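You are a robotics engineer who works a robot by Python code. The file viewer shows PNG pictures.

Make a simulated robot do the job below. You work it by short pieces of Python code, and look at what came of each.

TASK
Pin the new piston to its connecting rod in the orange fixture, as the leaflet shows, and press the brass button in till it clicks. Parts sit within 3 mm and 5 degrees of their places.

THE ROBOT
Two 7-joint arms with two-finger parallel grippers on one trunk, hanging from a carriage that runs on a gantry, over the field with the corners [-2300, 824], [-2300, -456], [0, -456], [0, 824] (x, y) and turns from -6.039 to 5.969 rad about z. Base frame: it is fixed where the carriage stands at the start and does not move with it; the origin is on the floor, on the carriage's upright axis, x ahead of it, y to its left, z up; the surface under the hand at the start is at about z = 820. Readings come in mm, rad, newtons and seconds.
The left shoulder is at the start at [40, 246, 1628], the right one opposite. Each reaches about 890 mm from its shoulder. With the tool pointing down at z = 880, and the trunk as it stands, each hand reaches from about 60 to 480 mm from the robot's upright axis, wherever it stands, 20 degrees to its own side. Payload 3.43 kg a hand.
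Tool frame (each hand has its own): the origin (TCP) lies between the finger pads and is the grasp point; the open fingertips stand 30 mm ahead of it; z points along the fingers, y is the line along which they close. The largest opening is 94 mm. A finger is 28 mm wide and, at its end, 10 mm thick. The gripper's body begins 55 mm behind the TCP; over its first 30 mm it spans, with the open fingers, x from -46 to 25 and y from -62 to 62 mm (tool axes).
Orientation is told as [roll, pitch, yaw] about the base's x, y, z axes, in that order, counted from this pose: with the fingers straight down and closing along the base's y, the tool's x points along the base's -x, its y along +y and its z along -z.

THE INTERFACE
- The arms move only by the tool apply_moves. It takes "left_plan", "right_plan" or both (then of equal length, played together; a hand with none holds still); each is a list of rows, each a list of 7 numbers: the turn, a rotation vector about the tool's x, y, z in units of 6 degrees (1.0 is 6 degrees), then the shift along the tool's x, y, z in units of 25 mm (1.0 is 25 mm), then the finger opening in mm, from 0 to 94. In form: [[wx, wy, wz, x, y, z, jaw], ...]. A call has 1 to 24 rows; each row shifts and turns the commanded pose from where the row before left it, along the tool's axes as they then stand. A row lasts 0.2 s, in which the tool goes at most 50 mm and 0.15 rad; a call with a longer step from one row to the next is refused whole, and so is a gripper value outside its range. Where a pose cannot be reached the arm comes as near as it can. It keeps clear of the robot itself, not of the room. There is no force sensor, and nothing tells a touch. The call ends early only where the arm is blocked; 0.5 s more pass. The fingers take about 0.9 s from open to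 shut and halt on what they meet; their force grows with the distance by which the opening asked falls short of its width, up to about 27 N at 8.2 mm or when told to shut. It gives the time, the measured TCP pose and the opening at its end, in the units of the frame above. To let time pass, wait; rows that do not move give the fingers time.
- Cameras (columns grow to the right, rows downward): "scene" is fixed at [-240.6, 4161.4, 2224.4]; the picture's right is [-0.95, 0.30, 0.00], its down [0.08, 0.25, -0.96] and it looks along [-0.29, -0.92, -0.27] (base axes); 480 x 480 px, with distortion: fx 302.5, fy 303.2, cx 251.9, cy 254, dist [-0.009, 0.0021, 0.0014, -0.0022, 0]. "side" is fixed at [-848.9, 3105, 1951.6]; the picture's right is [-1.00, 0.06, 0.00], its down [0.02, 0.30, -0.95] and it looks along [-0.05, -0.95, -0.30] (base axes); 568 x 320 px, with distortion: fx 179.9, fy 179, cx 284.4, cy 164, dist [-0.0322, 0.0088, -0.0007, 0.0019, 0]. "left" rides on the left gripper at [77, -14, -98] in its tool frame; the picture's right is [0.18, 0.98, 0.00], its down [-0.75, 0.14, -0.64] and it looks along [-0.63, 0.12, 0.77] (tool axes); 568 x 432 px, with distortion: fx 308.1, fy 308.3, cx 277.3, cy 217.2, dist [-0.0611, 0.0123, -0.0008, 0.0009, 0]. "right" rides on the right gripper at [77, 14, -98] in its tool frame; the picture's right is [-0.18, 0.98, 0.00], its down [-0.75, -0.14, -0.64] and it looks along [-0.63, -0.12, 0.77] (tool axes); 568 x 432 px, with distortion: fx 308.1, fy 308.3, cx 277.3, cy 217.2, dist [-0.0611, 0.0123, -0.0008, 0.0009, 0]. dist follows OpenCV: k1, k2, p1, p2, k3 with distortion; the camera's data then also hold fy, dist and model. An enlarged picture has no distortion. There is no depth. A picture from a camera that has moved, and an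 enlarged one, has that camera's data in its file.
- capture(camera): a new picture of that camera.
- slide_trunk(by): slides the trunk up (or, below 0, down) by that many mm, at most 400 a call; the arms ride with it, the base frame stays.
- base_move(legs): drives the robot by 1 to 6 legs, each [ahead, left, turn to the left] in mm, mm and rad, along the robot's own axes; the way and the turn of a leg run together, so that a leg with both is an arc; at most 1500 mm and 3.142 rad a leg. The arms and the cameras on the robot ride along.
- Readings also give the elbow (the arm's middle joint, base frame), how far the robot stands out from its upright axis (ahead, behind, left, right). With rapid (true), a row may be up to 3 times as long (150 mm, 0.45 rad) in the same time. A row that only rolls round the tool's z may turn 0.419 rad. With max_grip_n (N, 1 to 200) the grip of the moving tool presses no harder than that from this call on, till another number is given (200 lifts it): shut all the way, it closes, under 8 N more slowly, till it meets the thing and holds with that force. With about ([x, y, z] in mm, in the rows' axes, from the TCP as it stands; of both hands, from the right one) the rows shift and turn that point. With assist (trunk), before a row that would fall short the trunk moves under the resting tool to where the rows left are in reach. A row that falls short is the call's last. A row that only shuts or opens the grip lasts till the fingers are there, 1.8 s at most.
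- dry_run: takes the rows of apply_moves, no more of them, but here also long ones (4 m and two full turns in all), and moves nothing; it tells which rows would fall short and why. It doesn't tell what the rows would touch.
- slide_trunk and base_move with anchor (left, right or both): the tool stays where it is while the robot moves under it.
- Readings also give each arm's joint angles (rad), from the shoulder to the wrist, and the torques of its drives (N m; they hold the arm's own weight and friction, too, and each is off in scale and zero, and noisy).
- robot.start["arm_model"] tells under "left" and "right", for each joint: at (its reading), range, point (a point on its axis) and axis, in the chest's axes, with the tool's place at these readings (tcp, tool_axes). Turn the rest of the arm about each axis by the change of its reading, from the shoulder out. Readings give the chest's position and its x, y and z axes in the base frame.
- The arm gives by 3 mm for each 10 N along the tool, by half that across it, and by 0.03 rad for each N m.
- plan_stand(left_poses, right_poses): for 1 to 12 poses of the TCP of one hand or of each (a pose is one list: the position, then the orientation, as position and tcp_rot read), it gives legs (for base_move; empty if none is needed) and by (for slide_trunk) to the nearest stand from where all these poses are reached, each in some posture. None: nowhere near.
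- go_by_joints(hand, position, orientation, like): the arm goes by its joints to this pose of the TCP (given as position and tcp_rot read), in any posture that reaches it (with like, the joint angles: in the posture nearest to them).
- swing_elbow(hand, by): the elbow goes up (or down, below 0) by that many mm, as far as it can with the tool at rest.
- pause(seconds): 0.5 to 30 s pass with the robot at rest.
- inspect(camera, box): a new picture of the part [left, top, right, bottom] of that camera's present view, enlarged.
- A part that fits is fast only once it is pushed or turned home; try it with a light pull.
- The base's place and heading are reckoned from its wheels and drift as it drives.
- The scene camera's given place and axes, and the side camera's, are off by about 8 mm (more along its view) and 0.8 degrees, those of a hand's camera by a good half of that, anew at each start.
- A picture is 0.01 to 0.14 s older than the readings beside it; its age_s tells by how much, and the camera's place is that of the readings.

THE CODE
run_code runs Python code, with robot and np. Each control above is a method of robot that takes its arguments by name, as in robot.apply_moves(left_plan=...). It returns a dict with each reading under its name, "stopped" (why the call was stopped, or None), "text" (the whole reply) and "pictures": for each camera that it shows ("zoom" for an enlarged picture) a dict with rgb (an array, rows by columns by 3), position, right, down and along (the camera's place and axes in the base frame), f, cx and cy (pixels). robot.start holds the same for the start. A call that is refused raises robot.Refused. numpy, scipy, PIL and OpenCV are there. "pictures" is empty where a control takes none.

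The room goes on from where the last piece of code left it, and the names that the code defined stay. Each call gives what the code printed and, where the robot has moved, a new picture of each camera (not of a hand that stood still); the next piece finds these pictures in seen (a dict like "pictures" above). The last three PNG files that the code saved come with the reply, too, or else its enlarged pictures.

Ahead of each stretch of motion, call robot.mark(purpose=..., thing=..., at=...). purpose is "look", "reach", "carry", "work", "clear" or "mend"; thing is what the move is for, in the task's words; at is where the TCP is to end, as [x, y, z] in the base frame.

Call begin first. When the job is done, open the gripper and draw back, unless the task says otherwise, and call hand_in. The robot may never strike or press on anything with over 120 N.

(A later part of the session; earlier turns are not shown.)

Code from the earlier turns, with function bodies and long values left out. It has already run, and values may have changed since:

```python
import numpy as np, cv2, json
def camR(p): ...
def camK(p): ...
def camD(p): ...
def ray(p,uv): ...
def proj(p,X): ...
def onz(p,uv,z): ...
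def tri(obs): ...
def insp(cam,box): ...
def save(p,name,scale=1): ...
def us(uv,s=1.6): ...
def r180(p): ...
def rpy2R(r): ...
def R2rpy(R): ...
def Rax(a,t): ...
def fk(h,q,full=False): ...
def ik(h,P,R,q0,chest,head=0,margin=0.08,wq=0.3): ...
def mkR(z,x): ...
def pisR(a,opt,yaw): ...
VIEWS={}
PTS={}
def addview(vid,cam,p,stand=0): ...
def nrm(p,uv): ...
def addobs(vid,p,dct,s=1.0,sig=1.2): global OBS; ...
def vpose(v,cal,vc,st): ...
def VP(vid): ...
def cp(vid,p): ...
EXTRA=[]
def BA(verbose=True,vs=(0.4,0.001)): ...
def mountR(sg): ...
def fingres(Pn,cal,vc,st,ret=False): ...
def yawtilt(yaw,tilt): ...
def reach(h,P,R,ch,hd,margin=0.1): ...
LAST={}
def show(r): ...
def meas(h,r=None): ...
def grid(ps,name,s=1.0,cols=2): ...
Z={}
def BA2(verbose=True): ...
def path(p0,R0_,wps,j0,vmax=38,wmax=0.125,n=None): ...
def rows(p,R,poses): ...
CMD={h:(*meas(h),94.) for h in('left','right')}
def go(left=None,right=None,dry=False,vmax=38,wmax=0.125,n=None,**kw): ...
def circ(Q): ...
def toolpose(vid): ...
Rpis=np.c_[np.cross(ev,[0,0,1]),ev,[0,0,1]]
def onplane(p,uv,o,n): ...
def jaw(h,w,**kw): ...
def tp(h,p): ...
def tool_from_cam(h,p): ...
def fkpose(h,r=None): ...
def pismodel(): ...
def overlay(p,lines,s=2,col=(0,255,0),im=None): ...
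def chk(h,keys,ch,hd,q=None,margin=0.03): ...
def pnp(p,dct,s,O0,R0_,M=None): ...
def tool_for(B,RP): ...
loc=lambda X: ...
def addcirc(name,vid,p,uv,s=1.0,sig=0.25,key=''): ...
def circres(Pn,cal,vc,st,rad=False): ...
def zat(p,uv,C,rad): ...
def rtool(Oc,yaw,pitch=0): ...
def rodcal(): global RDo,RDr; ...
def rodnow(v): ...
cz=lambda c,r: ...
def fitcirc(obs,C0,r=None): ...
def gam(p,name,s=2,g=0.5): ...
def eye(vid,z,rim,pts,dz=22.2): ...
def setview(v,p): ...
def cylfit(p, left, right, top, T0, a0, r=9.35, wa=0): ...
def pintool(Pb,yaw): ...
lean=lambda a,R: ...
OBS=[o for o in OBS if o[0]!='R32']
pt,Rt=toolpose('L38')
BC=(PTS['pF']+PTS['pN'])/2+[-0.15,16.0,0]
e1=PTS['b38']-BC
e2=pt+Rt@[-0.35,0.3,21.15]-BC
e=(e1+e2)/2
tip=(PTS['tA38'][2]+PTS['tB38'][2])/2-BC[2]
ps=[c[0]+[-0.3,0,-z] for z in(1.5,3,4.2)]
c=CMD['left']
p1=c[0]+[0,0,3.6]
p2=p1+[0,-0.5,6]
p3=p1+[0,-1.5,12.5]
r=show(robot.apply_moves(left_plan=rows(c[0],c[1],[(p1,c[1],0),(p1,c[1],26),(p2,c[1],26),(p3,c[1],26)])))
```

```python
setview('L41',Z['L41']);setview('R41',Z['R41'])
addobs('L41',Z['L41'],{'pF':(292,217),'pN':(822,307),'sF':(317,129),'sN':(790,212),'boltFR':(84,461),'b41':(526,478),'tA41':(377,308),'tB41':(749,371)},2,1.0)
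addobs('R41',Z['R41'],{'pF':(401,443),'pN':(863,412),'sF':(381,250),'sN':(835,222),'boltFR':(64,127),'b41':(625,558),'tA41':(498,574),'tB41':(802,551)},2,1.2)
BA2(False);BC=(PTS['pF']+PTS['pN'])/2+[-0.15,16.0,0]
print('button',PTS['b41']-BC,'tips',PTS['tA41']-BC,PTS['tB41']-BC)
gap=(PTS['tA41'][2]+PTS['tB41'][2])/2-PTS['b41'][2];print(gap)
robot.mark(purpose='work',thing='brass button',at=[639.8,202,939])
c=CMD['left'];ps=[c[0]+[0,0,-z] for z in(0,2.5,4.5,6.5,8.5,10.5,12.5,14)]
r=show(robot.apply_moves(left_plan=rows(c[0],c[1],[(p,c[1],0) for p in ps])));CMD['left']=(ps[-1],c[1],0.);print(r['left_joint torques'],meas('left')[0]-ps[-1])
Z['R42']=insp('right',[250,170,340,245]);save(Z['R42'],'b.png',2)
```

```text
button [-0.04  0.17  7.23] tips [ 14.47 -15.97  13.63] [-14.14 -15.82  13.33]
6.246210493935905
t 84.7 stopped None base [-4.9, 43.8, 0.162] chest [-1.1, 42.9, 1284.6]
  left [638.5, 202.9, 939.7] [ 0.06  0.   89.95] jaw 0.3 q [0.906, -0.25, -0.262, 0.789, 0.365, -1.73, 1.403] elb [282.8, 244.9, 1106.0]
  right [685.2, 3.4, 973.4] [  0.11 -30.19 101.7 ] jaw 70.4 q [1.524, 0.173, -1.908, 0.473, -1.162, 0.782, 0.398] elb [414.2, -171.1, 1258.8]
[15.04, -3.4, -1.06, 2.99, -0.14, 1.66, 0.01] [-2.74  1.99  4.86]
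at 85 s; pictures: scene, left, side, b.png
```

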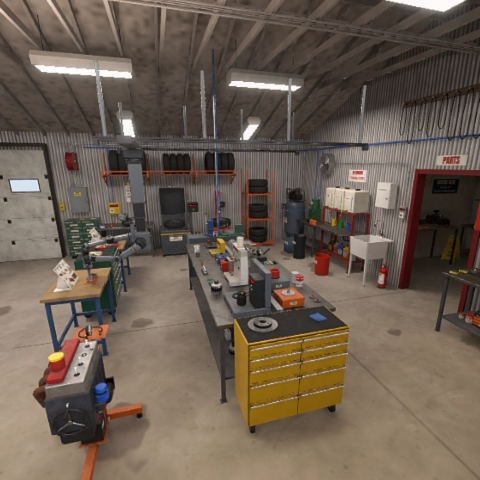

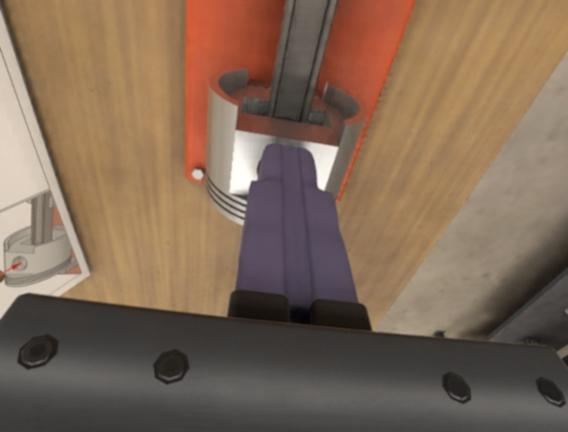

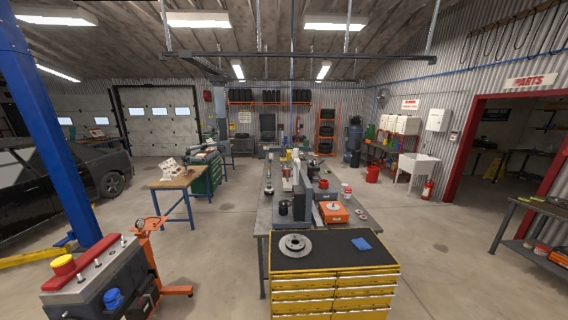

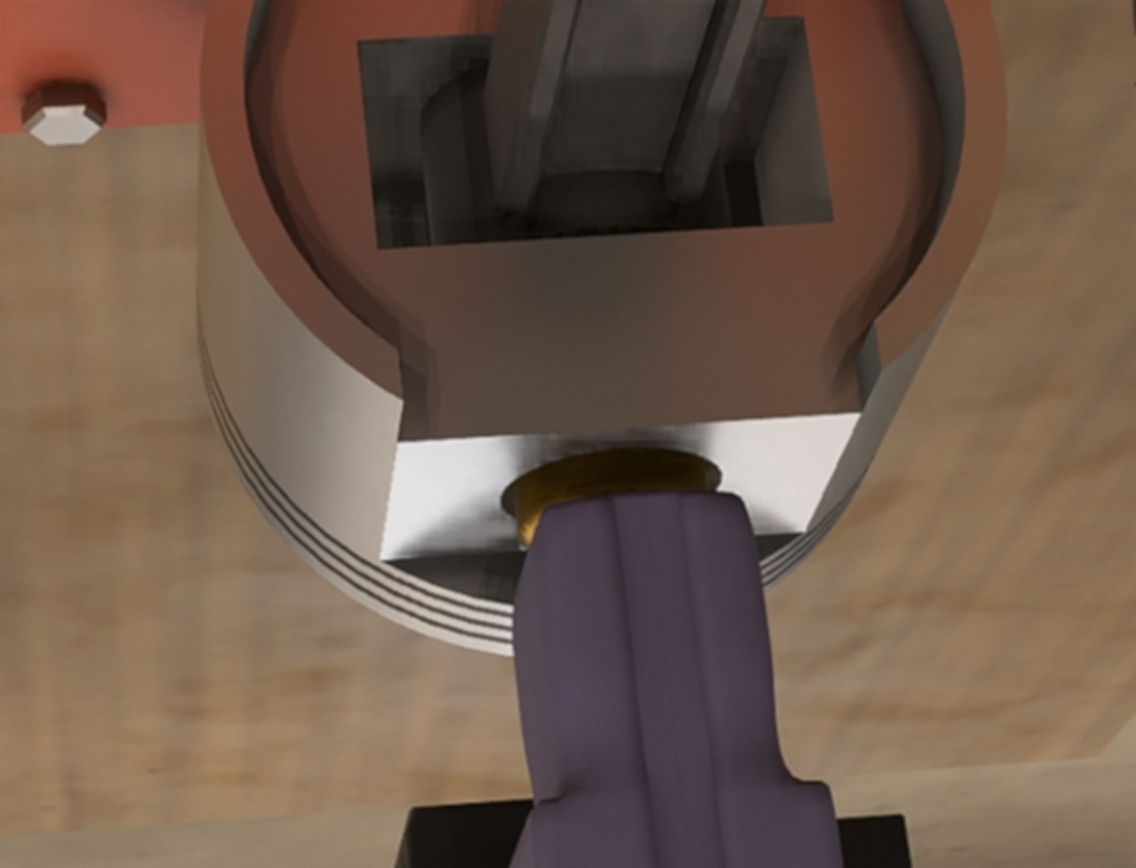

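```python
c=CMD['left'];ps=[c[0]+[0.05*z,0,-z] for z in(2,4,5.5,7)]
r=show(robot.apply_moves(left_plan=rows(c[0],c[1],[(p,c[1],0) for p in ps])));CMD['left']=(ps[-1],c[1],0.);print(r['left_joint torques'],meas('left')[0]-ps[-1])
Z['R43']=insp('right',[250,170,340,245]);save(Z['R43'],'b.png',2)
```

```text
t 85.5 stopped None base [-4.9, 43.8, 0.162] chest [-1.7, 42.6, 1284.3]
  left [639.5, 201.3, 940.1] [ 0.06  0.   89.95] jaw 0.3 q [0.911, -0.251, -0.258, 0.778, 0.365, -1.726, 1.405] elb [284.2, 242.6, 1109.2]
  right [685.1, 4.5, 973.2] [  0.   -30.19 101.7 ] jaw 70.4 q [1.522, 0.173, -1.908, 0.473, -1.161, 0.782, 0.398] elb [414.2, -171.1, 1258.8]
[8.12, -0.98, -0.6, -0.97, -0.23, 3.04, 0.03] [-2.09  0.39 12.26]
at 86 s; pictures: scene, side, b.png
```

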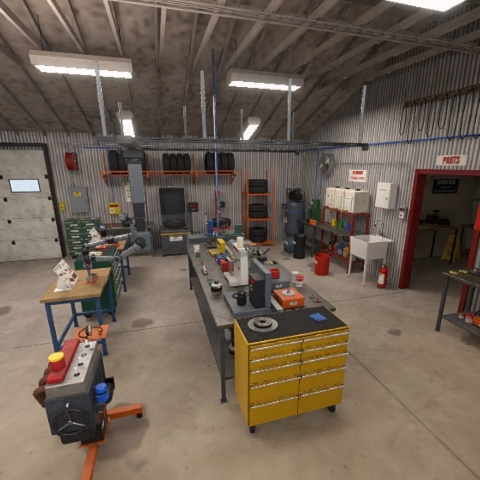

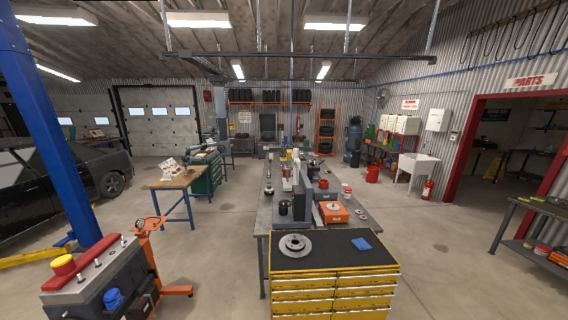

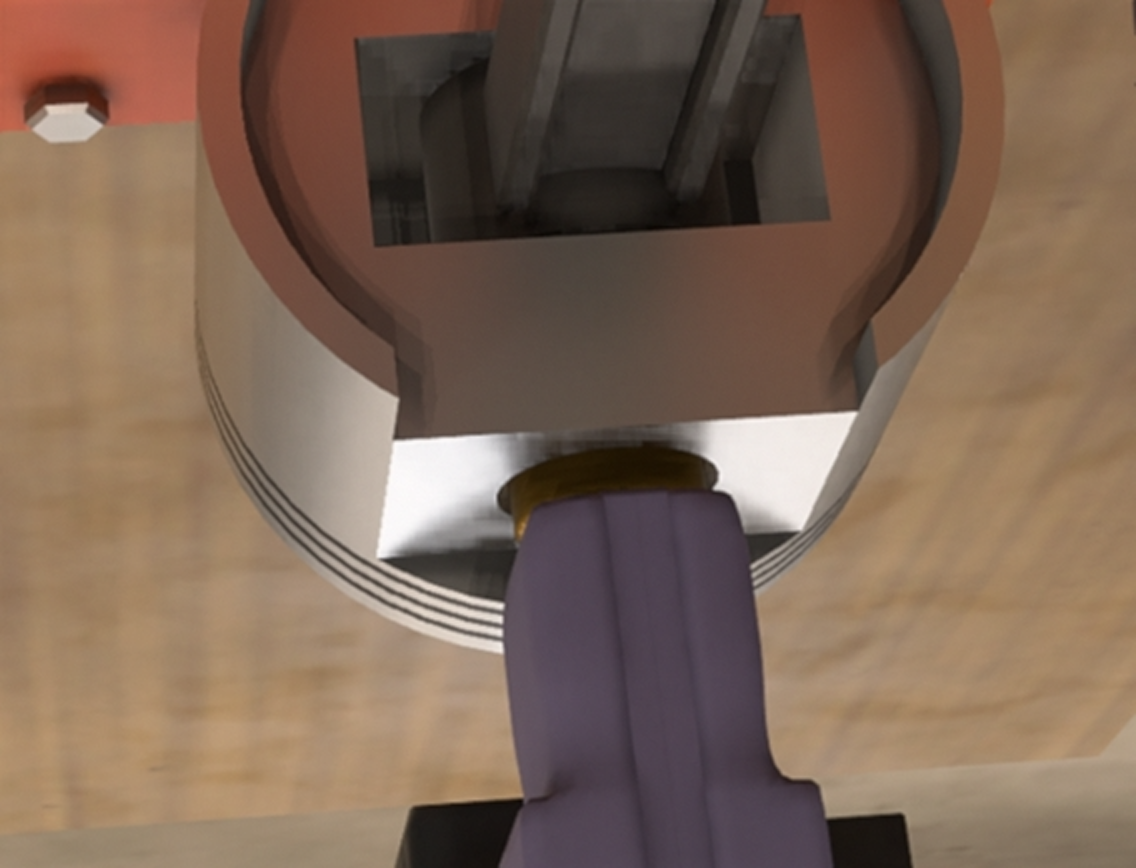

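```python
T0=np.array([23.0,-4.55,-1.33,8.1,0.03,0.24,-0.01])
def force(r=None,T0=T0,h='left'):
    r=r or LAST;q=np.array(r[h+'_joint angles']);p,R,pts,axs=fk(h,q,True);tip=p+R@[0,0,28.5]
    J=np.cross(axs,tip-pts)/1000;w=np.array([1/0.6,1/0.6,1/0.3,1/0.3,1/0.1,1/0.1,1/0.05])
    F,*_=np.linalg.lstsq(J*w[:,None],(np.array(r[h+'_joint torques'])-T0)*w,rcond=None)
    return np.array(r['chest axes']).T@F, J@F-(np.array(r[h+'_joint torques'])-T0)
print('force of the hand on the work',force())
print(force({**LAST,'left_joint torques':[15.04,-3.4,-1.06,2.99,-0.14,1.66,0.01]}),force({**LAST,'left_joint torques':[18.7,-4.06,-1.0,5.59,-0.13,0.99,0.01]}))
# how proud is the factory-fitted button?
for v,z,s,uv in(('L2',Z['L2p'],1.6,[(408,43),(528,52),(388,63),(544,74)]),):
    sl=np.array([PTS[k] for k in('slNL','slNR','slFR','slFL')]);O_=sl.mean(0)
    print(((onz(cp(v,z),us(uv,s),O_[2]-16.1)-O_)@Rpis).round(2))
print(((onz(cp('L1',Z['L1p']),us([(212,288),(197,378),(228,273),(210,400)]),O_[2]-16.1)-O_)@Rpis).round(2))
```

```text
force of the hand on the work (array([ 13.07,  -0.87, -32.28]), array([-0.35, -0.  , -0.45,  0.14,  0.12,  0.01, -0.04]))
(array([  6.79,  -1.44, -17.61]), array([-0.53,  0.08, -0.2 ,  0.23,  0.06,  0.  , -0.02])) (array([ 3.64, -1.01, -9.13]), array([-0.07, -0.04, -0.31,  0.02,  0.09,  0.01, -0.02]))
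[[  7.1  -36.84 -16.1 ]
 [ -7.28 -37.14 -16.1 ]
 [  9.3  -34.51 -16.1 ]
 [ -9.5  -34.95 -16.1 ]]
[[ -9.81 -36.48 -16.1 ]
 [  9.33 -37.65 -16.1 ]
 [-13.2  -34.38 -16.1 ]
 [ 13.8  -35.48 -16.1 ]]
at 86 s; pictures: none, as the robot has not moved
```

```python
c=CMD['left'];ps=[c[0]+v for v in([-1.2,0,-0.5],[-2.0,0,-2],[-2.5,0,-4],[-2.8,0,-5.5])]
r=show(robot.apply_moves(left_plan=rows(c[0],c[1],[(p,c[1],0) for p in ps])));CMD['left']=(ps[-1],c[1],0.);print(r['left_joint torques'],meas('left')[0]-ps[-1],force())
Z['R44']=insp('right',[250,170,340,245]);save(Z['R44'],'b.png',2)
```

```text
t 86.4 stopped None base [-4.9, 43.9, 0.162] chest [-1.6, 43.7, 1283.6]
  left [639.1, 201.3, 940.0] [-0.11 -0.17 89.84] jaw 0.3 q [0.902, -0.25, -0.265, 0.792, 0.368, -1.728, 1.403] elb [284.3, 244.2, 1106.9]
  right [686.6, 3.5, 974.1] [  0.   -30.19 101.7 ] jaw 70.4 q [1.524, 0.173, -1.908, 0.473, -1.162, 0.782, 0.398] elb [414.2, -171.1, 1258.8]
[2.2, -0.97, -1.19, -4.33, -0.1, 3.0, -0.04] [ 0.31  0.39 17.66] (array([ 13.2 ,  -2.22, -41.82]), array([-0.33,  0.18,  0.08,  0.16, -0.07, -0.  ,  0.03]))
at 86 s; pictures: scene, side, b.png
```

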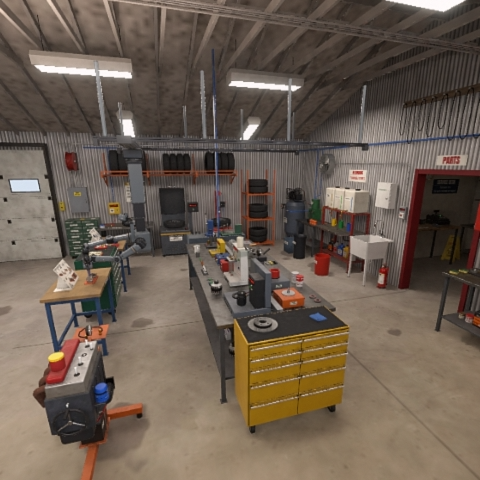

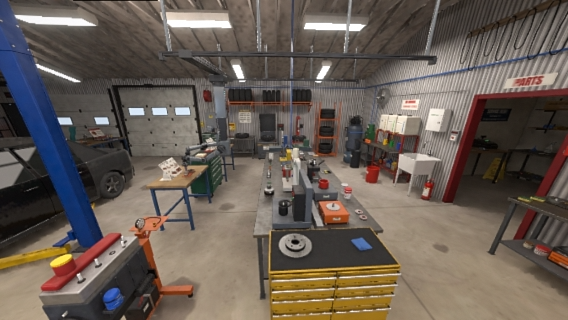

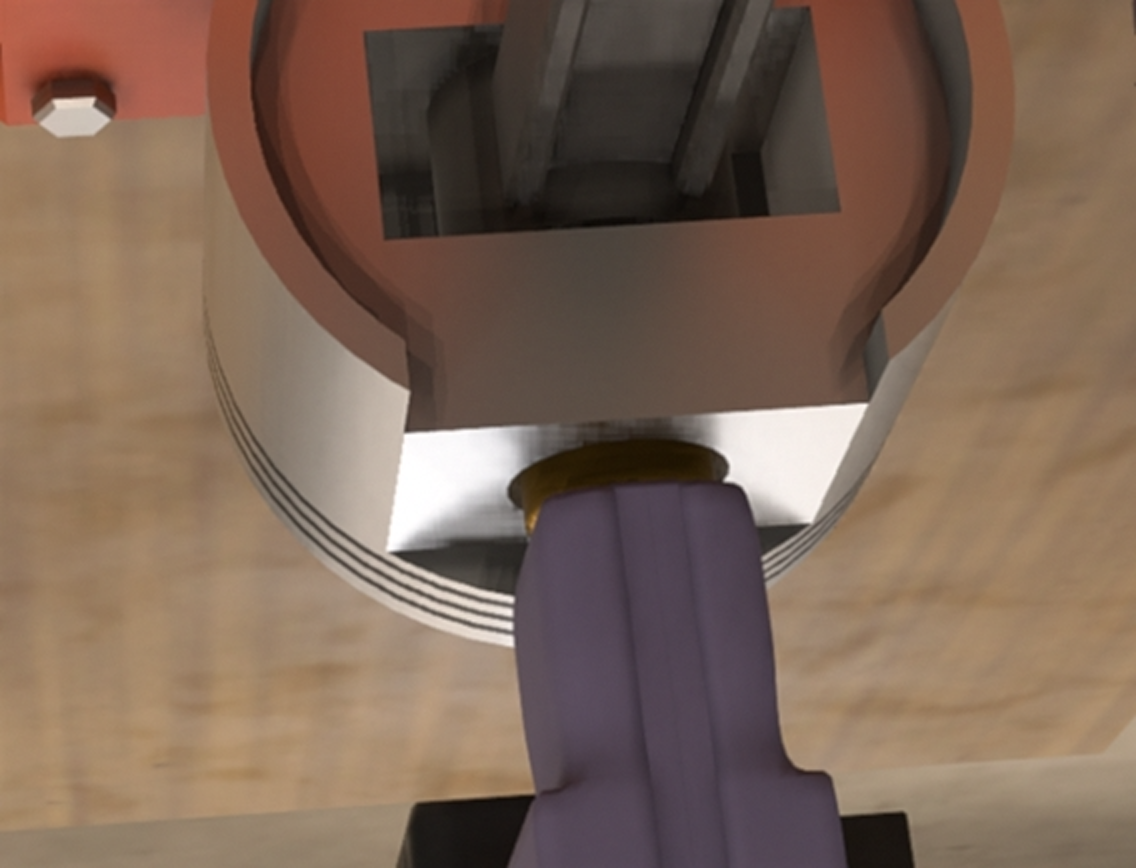

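```python
zz=insp('right',[278,200,312,230]);setview('R44',zz)
addobs('R44',Z['R44'],{'boltFR':(73,118),'qF':(405,433),'qN':(868,402),'qsF':(385,241),'qsN':(841,211)},2,1.0)
# warp the earlier picture (button loose) onto this one by the piston's corners
A=cv2.estimateAffinePartial2D(us([(401,443),(863,412),(381,250),(835,222),(383,561)],2).astype(np.float32),us([(405,433),(868,402),(385,241),(841,211),(387,552)],2).astype(np.float32))[0]
old=cv2.warpAffine(Z['R41']['rgb'],A,(568,434),flags=cv2.INTER_CUBIC);new=Z['R44']['rgb']
cr=lambda im:cv2.resize((255*(im[205:305,240:380]/255.)**0.6).astype(np.uint8),None,fx=6,fy=6,interpolation=cv2.INTER_CUBIC)
save(np.hstack([cr(old),cr(new)]),'a.png');gam(zz,'b.png',1.6,0.6)
OBS=[o for o in OBS if o[0]!='R44'];VIEWS.pop('R44');
Z['L44']=insp('left',[225,120,345,210]);gam(Z['L44'],'c.png',1.6,0.7)
```

```text
at 86 s; pictures: a.png, b.png, c.png
```

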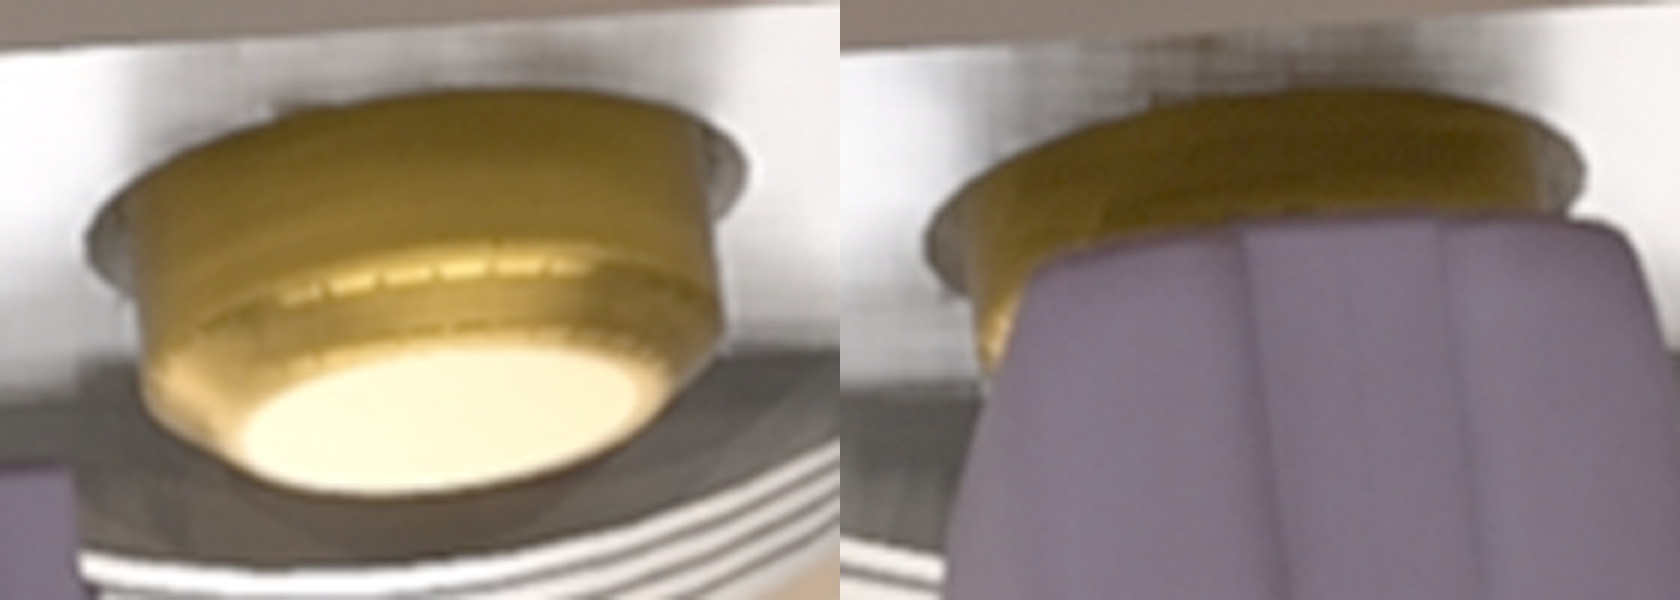

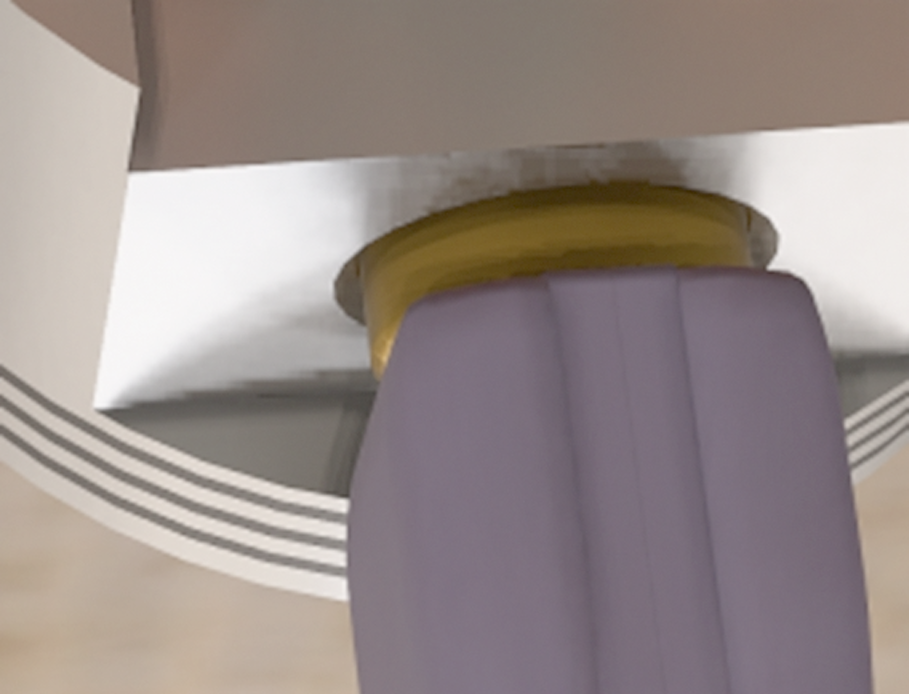

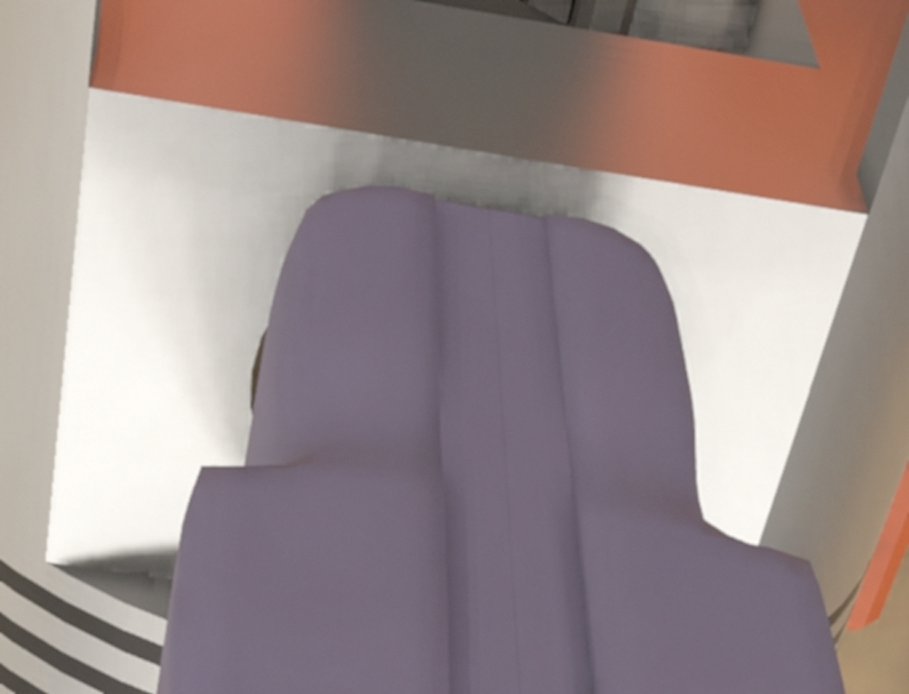

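```python
c=CMD['left'];ph=p3+[0.4,0.6,-2]
ps=[c[0]+[1.5,0,4],c[0]+[2.45,0,10],c[0]+[2.45,0,16],c[0]+[2.45,0,21],ph]
r=show(robot.apply_moves(left_plan=rows(c[0],c[1],[(p,c[1],0) for p in ps]+[(ph,c[1],27)])));CMD['left']=(ph,c[1],27.);print(r['left_joint torques'],meas('left')[0]-ph,force()[0])
Z['L45']=insp('left',[195,85,385,245]);Z['R45']=insp('right',[250,170,340,245]);save(Z['L45'],'a.png',2);save(Z['R45'],'b.png',2)
```

```text
t 88.1 stopped None base [-4.9, 43.8, 0.162] chest [-1.1, 41.9, 1285.1]
  left [640.9, 200.5, 943.8] [ 0.17 -0.06 89.9 ] jaw 26.9 q [0.911, -0.248, -0.267, 0.796, 0.372, -1.742, 1.4] elb [285.1, 245.8, 1108.5]
  right [684.2, 3.3, 974.5] [  0.11 -30.19 101.7 ] jaw 70.4 q [1.525, 0.175, -1.906, 0.475, -1.164, 0.782, 0.398] elb [413.5, -169.3, 1259.8]
[22.61, -4.75, -1.5, 8.31, 0.01, 0.3, 0.0] [-0.74 -1.01 -3.04] [ 0.36 -0.51 -0.18]
at 88 s; pictures: scene, left, side, a.png, b.png
```

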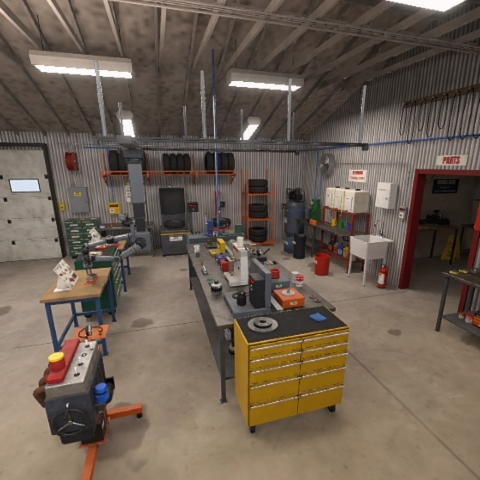

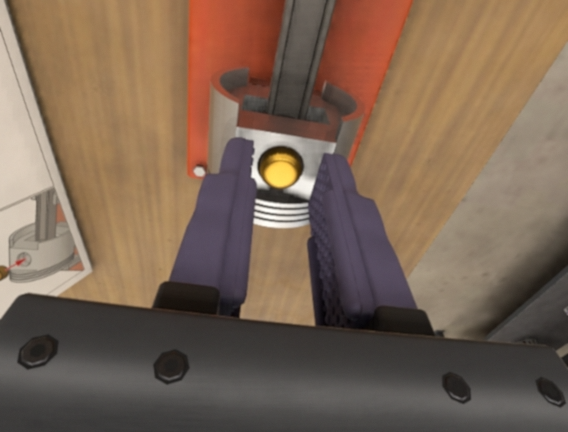

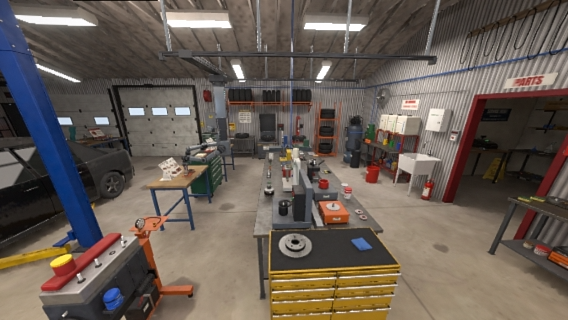

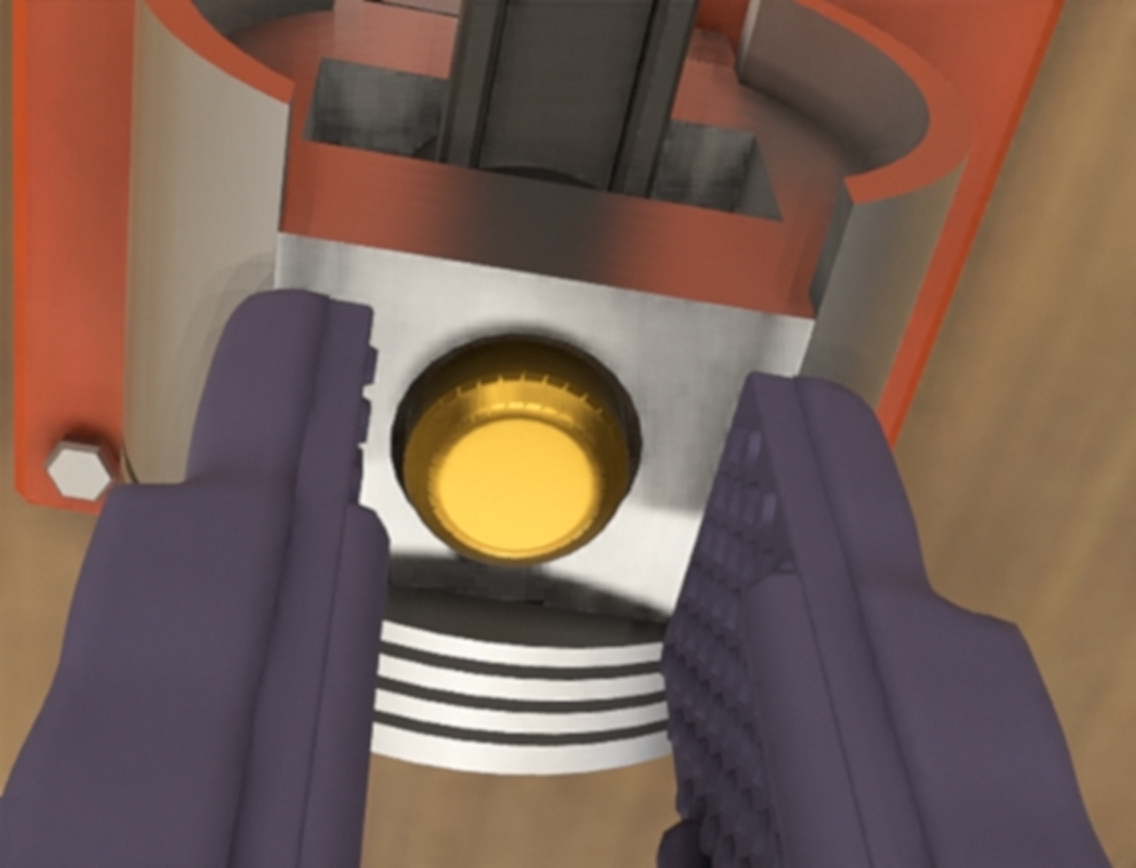

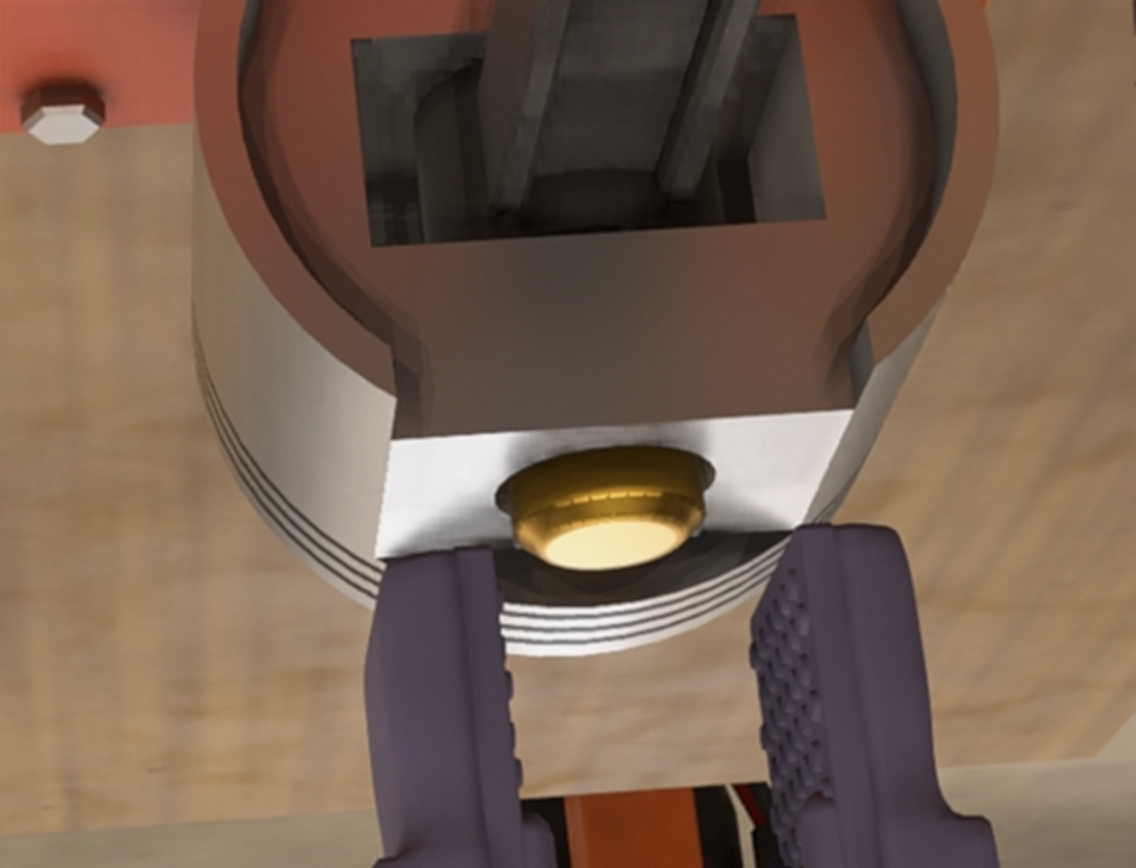

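```python
setview('L45',Z['L45']);setview('R45',Z['R45'])
addobs('L45',Z['L45'],{'qF':(279,231),'qN':(815,319),'qsF':(303,140),'qsN':(783,221),'boltFR':(78,472),'b45':(517,484),'tA45':(373,307),'tB45':(752,372)},2,1.0)
addobs('R45',Z['R45'],{'qF':(391,440),'qN':(853,408),'qsF':(371,247),'qsN':(826,218),'boltFR':(63,126),'b45':(611,545),'tA45':(490,546),'tB45':(799,524)},2,1.2)
EXTRA.append(lambda P,*a:np.r_[(P['qF'][2]+P['qN'][2]-P['pF'][2]-P['pN'][2])/0.2,(np.linalg.norm(P['qF']-P['qN'])-43.9)/0.1])
BA2(False);BC=(PTS['qF']+PTS['qN'])/2+[0,16.0,0];print(BC,PTS['qF'],PTS['qN'],PTS['hole'])
print('button',PTS['b45']-BC,'tips',PTS['tA45']-BC,PTS['tB45']-BC)
tm=(PTS['tA45']+PTS['tB45'])/2;dx=PTS['b45'][0]-tm[0];dz=tm[2]-BC[2]-1.3;print(dx,dz)
if 5.3<PTS['b45'][2]-BC[2]<6.6 and abs(dx)<2:
    c=CMD['left'];pg=c[0]+[dx,0,-dz]
    robot.mark(purpose='work',thing='brass button',at=[640.5,202,935])
    r=show(robot.apply_moves(left_plan=rows(c[0],c[1],[(c[0]+[dx,0,-dz*0.45],c[1],27),(c[0]+[dx,0,-dz*0.85],c[1],26),(pg,c[1],25)])));CMD['left']=(pg,c[1],25.);print(force()[0])
    r=jaw('left',0,max_grip_n=3);print(force()[0])
    Z['R46']=insp('right',[250,170,340,245]);Z['L46']=insp('left',[195,85,385,245]);save(Z['L46'],'a.png',2);save(Z['R46'],'b.png',2)
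```

```text
[640.85 203.56 904.28] [662.78 187.71 904.33] [618.91 187.41 904.23] [639.87 203.04 842.57]
button [-0.07 -0.18  6.21] tips [ 13.8  -16.2   11.22] [-15.23 -16.01  11.06]
0.6502288007129664 9.83990998373174
t 89.3 stopped None base [-4.9, 43.8, 0.162] chest [-1.1, 41.9, 1285.1]
  left [640.0, 202.0, 935.0] [ 0.17  0.06 89.95] jaw 25.2 q [0.909, -0.251, -0.257, 0.771, 0.368, -1.714, 1.4] elb [284.6, 245.9, 1109.0]
  right [684.3, 3.1, 974.6] [  0.11 -30.19 101.7 ] jaw 70.4 q [1.525, 0.175, -1.906, 0.475, -1.164, 0.782, 0.398] elb [413.5, -169.3, 1259.8]
[ 0.08 -0.94  0.11]
t 90.1 stopped None base [-4.9, 43.8, 0.162] chest [-1.1, 41.9, 1285.1]
  left [639.7, 201.8, 935.2] [ 0.17  0.06 89.95] jaw 17.9 q [0.909, -0.251, -0.257, 0.773, 0.368, -1.716, 1.4] elb [284.6, 245.9, 1109.0]
  right [684.1, 3.2, 974.4] [  0.11 -30.19 101.7 ] jaw 70.4 q [1.524, 0.175, -1.906, 0.475, -1.164, 0.782, 0.398] elb [413.5, -169.3, 1259.8]
[-0.53  0.32  1.08]
at 90 s; pictures: scene, left, side, a.png, b.png
```

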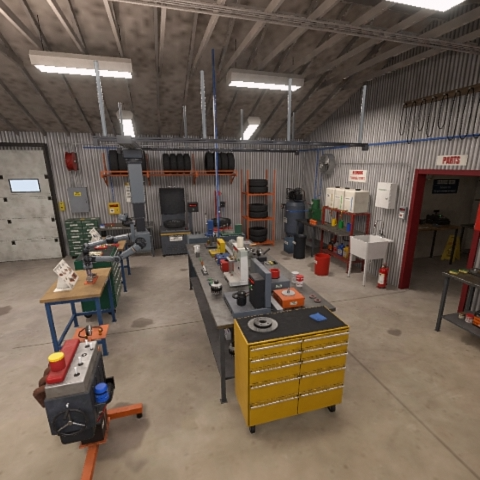

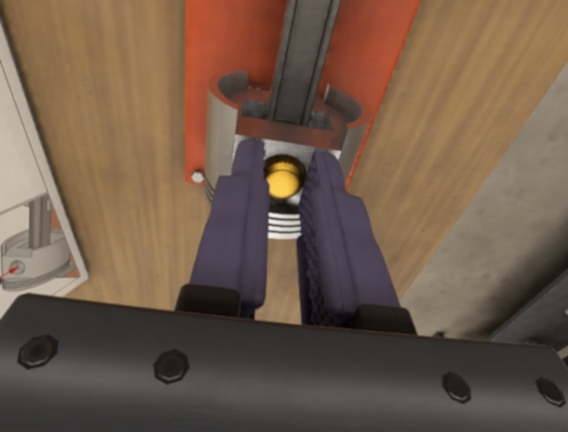

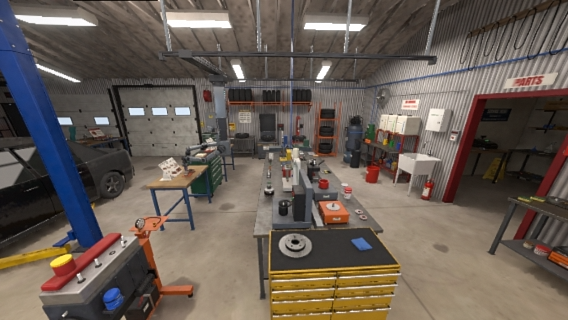

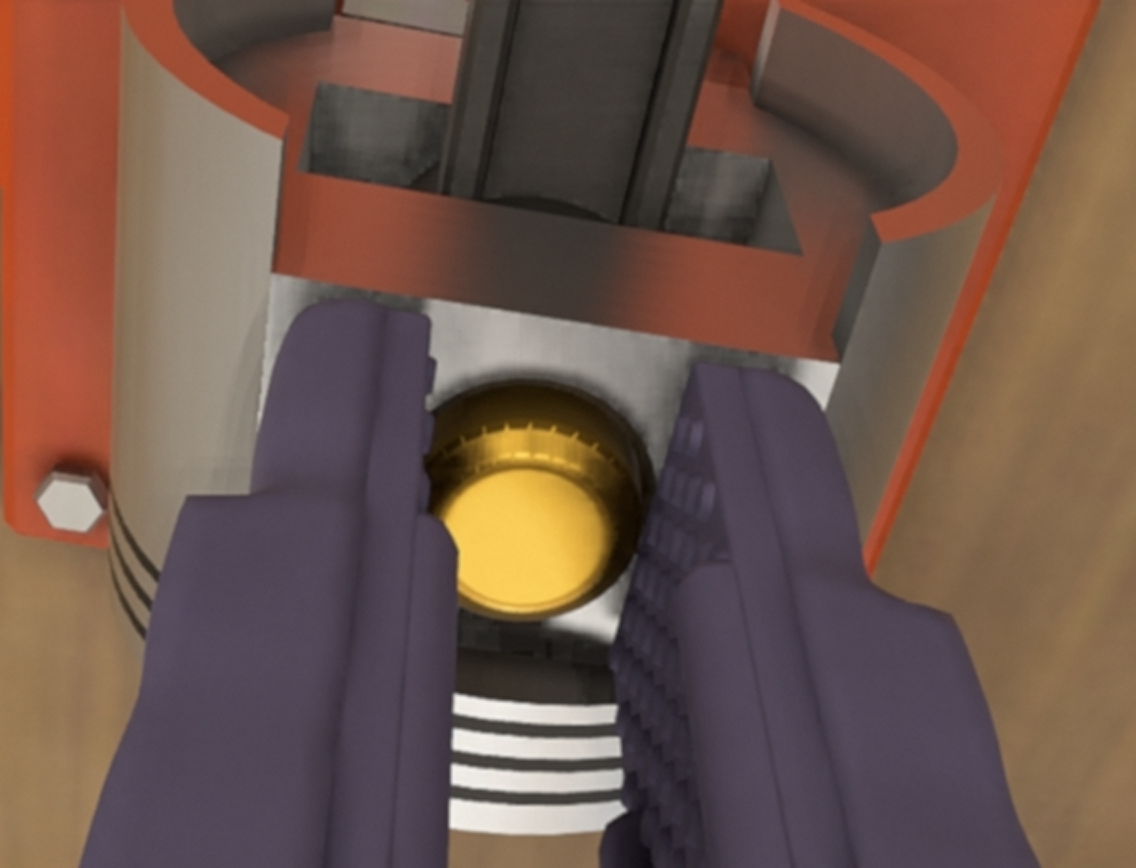

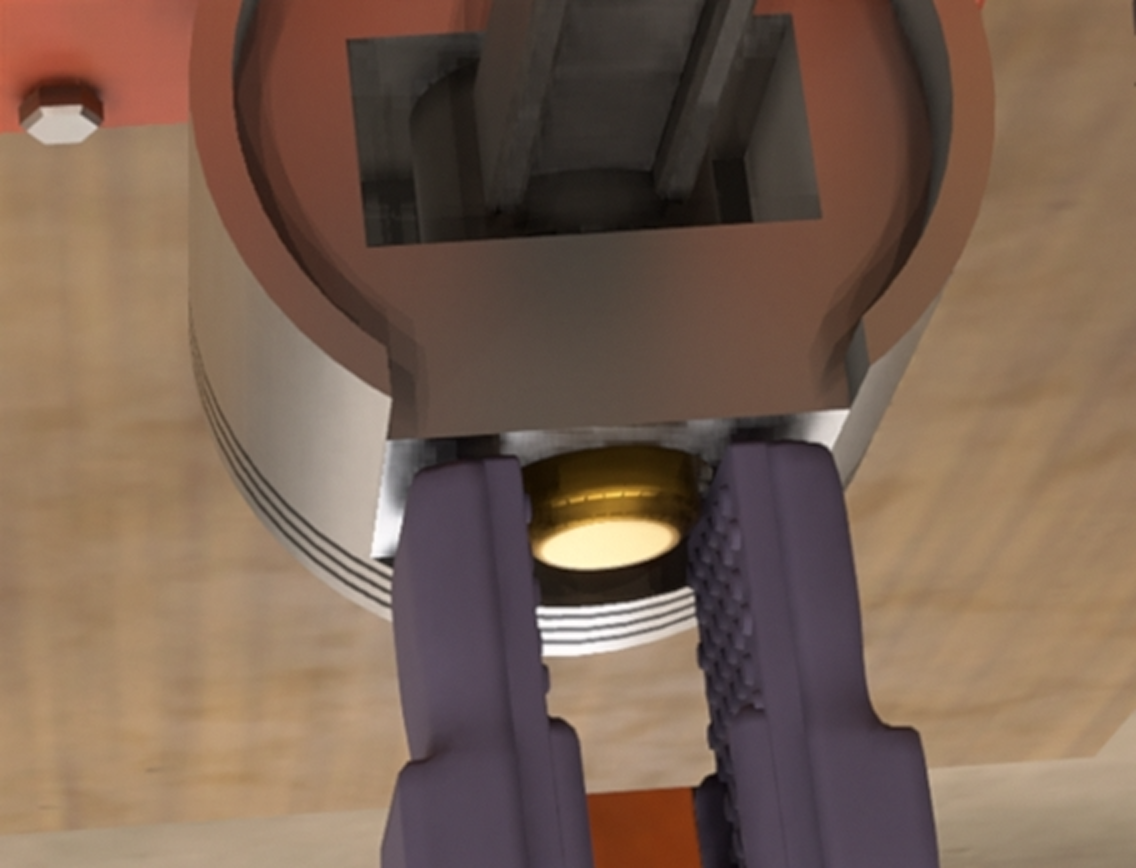

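```python
c=CMD['left'];ps=[c[0]+[0,0,z] for z in(1,2,3)]
r=show(robot.apply_moves(left_plan=rows(c[0],c[1],[(p,c[1],0) for p in ps])));CMD['left']=(ps[-1],c[1],0.);print(force()[0])
Z['R47']=insp('right',[250,170,340,245]);save(Z['R47'],'b.png',2)
```

```text
t 91.3 stopped None base [-4.9, 43.8, 0.162] chest [-1.4, 41.7, 1285.1]
  left [640.6, 201.8, 935.6] [ 0.29  0.06 89.95] jaw 18.4 q [0.916, -0.253, -0.253, 0.764, 0.367, -1.716, 1.4] elb [286.7, 242.4, 1111.6]
  right [683.8, 2.9, 974.2] [  0.11 -30.19 101.7 ] jaw 70.4 q [1.525, 0.175, -1.906, 0.475, -1.164, 0.782, 0.398] elb [413.5, -169.3, 1259.8]
[1.4  0.41 3.08]
at 91 s; pictures: scene, side, b.png
```

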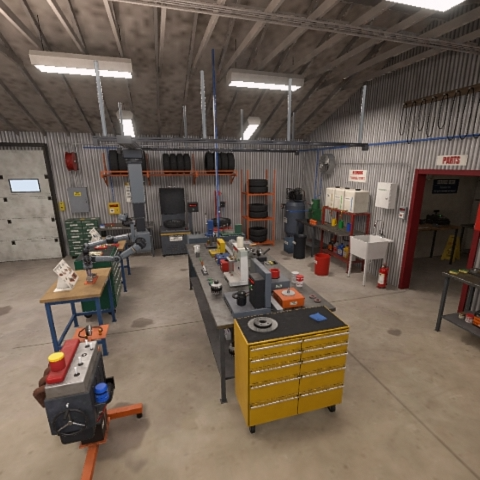

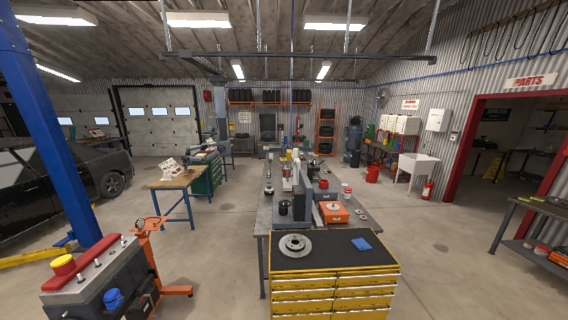

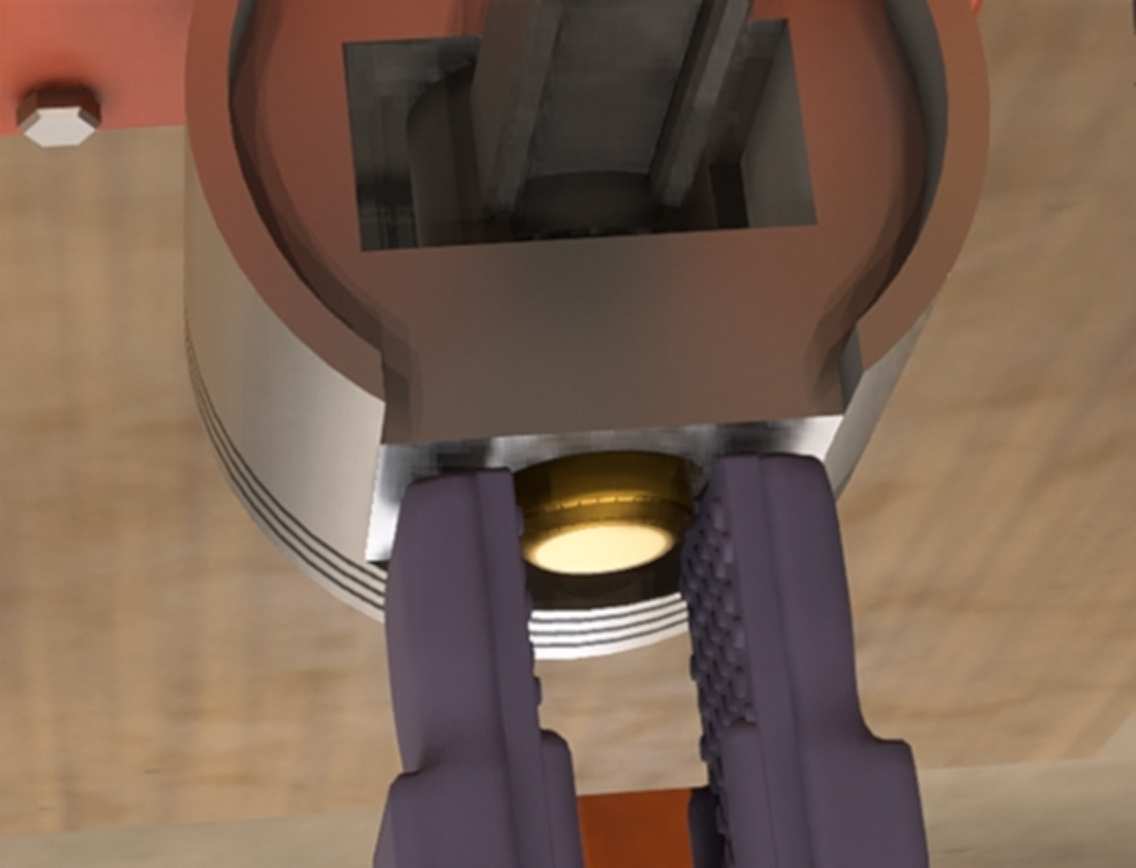

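```python
c=CMD['left']
WL=[(c[0]+[0,0,30],c[1],50),(np.array([622,222,1005.]),lean(6,yawtilt(90,-8)),80),(np.array([612,245,1030.]),lean(10,yawtilt(90,-18)),94)]
WR=[(np.array([680,-45,1020.]),yawtilt(100,24),94)]
robot.mark(purpose='clear',thing='brass button',at=[612,245,1030])
r=jaw('left',36,max_grip_n=200)
r=go(left=WL,right=WR,dry=True,vmax=20)
if 'every row' in r['text']:
    r=go(left=WL,right=WR,vmax=20)
```

```text
t 92.2 stopped None base [-4.9, 43.8, 0.162] chest [-1.2, 41.8, 1285.1]
  left [641.0, 202.5, 937.6] [ 0.29  0.06 89.95] jaw 36.2 q [0.918, -0.253, -0.253, 0.763, 0.367, -1.716, 1.4] elb [286.8, 242.6, 1109.8]
  right [684.1, 3.1, 974.3] [  0.11 -30.19 101.7 ] jaw 70.4 q [1.524, 0.175, -1.906, 0.475, -1.164, 0.782, 0.398] elb [413.5, -169.3, 1259.8]
rows 8 max step [(np.float64(17.9), np.float64(0.089)), (np.float64(10.2), np.float64(0.017))]
every row is in reach
rows 8 max step [(np.float64(17.9), np.float64(0.089)), (np.float64(10.2), np.float64(0.017))]
t 94.3 stopped None base [-4.8, 43.9, 0.162] chest [-0.7, 42.2, 1282.8]
  left [612.0, 246.1, 1026.4] [-10.54  18.11  86.69] jaw 92.0 q [0.754, -0.241, 0.003, 1.319, 0.407, -1.946, 1.164] elb [257.9, 251.9, 1060.9]
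  right [679.0, -45.5, 1019.8] [  0.23 -24.18  99.92] jaw 93.9 q [1.642, 0.36, -1.857, 0.761, -1.248, 0.621, 0.473] elb [411.2, -233.5, 1297.0]
  err left [ 0.   1.1 -3.6] [-0.39 -0.01 -0.07]
  err right [-1.  -0.5 -0.2] [0.14 0.24 0.02]
at 94 s; pictures: scene, right, left, side
```

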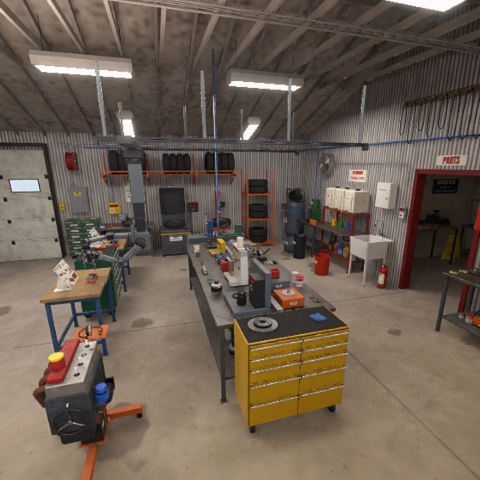

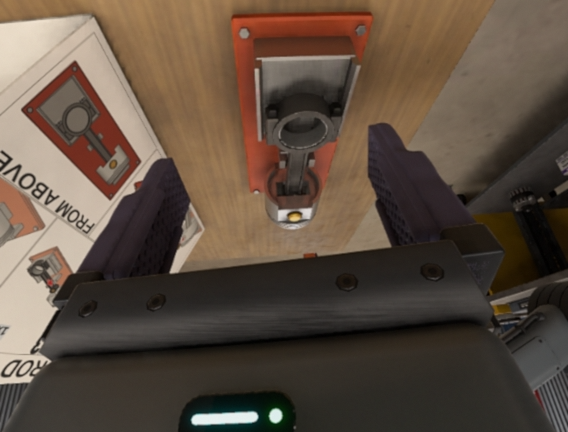

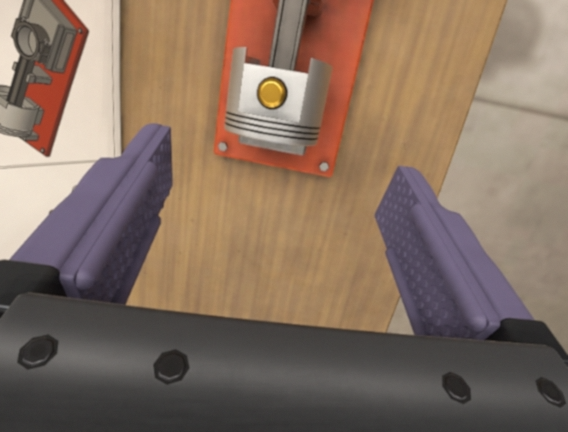

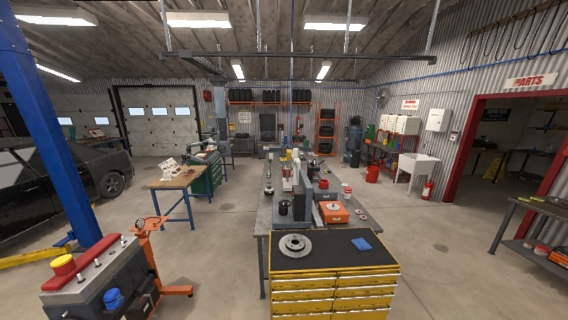

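```python
Z['R48']=insp('right',[215,5,395,240]);Z['R48p']=insp('right',[245,160,335,240]);Z['L48']=insp('left',[195,0,375,185]);Z['R48b']=insp('right',[245,75,365,175])
setview('R48',Z['R48']);setview('L48',Z['L48'])
save(Z['R48'],'a.png',2);save(Z['L48'],'b.png',2);grid([Z['R48p'],Z['R48b']],'c.png',1.6)
```

```text
at 94 s; pictures: a.png, b.png, c.png
```

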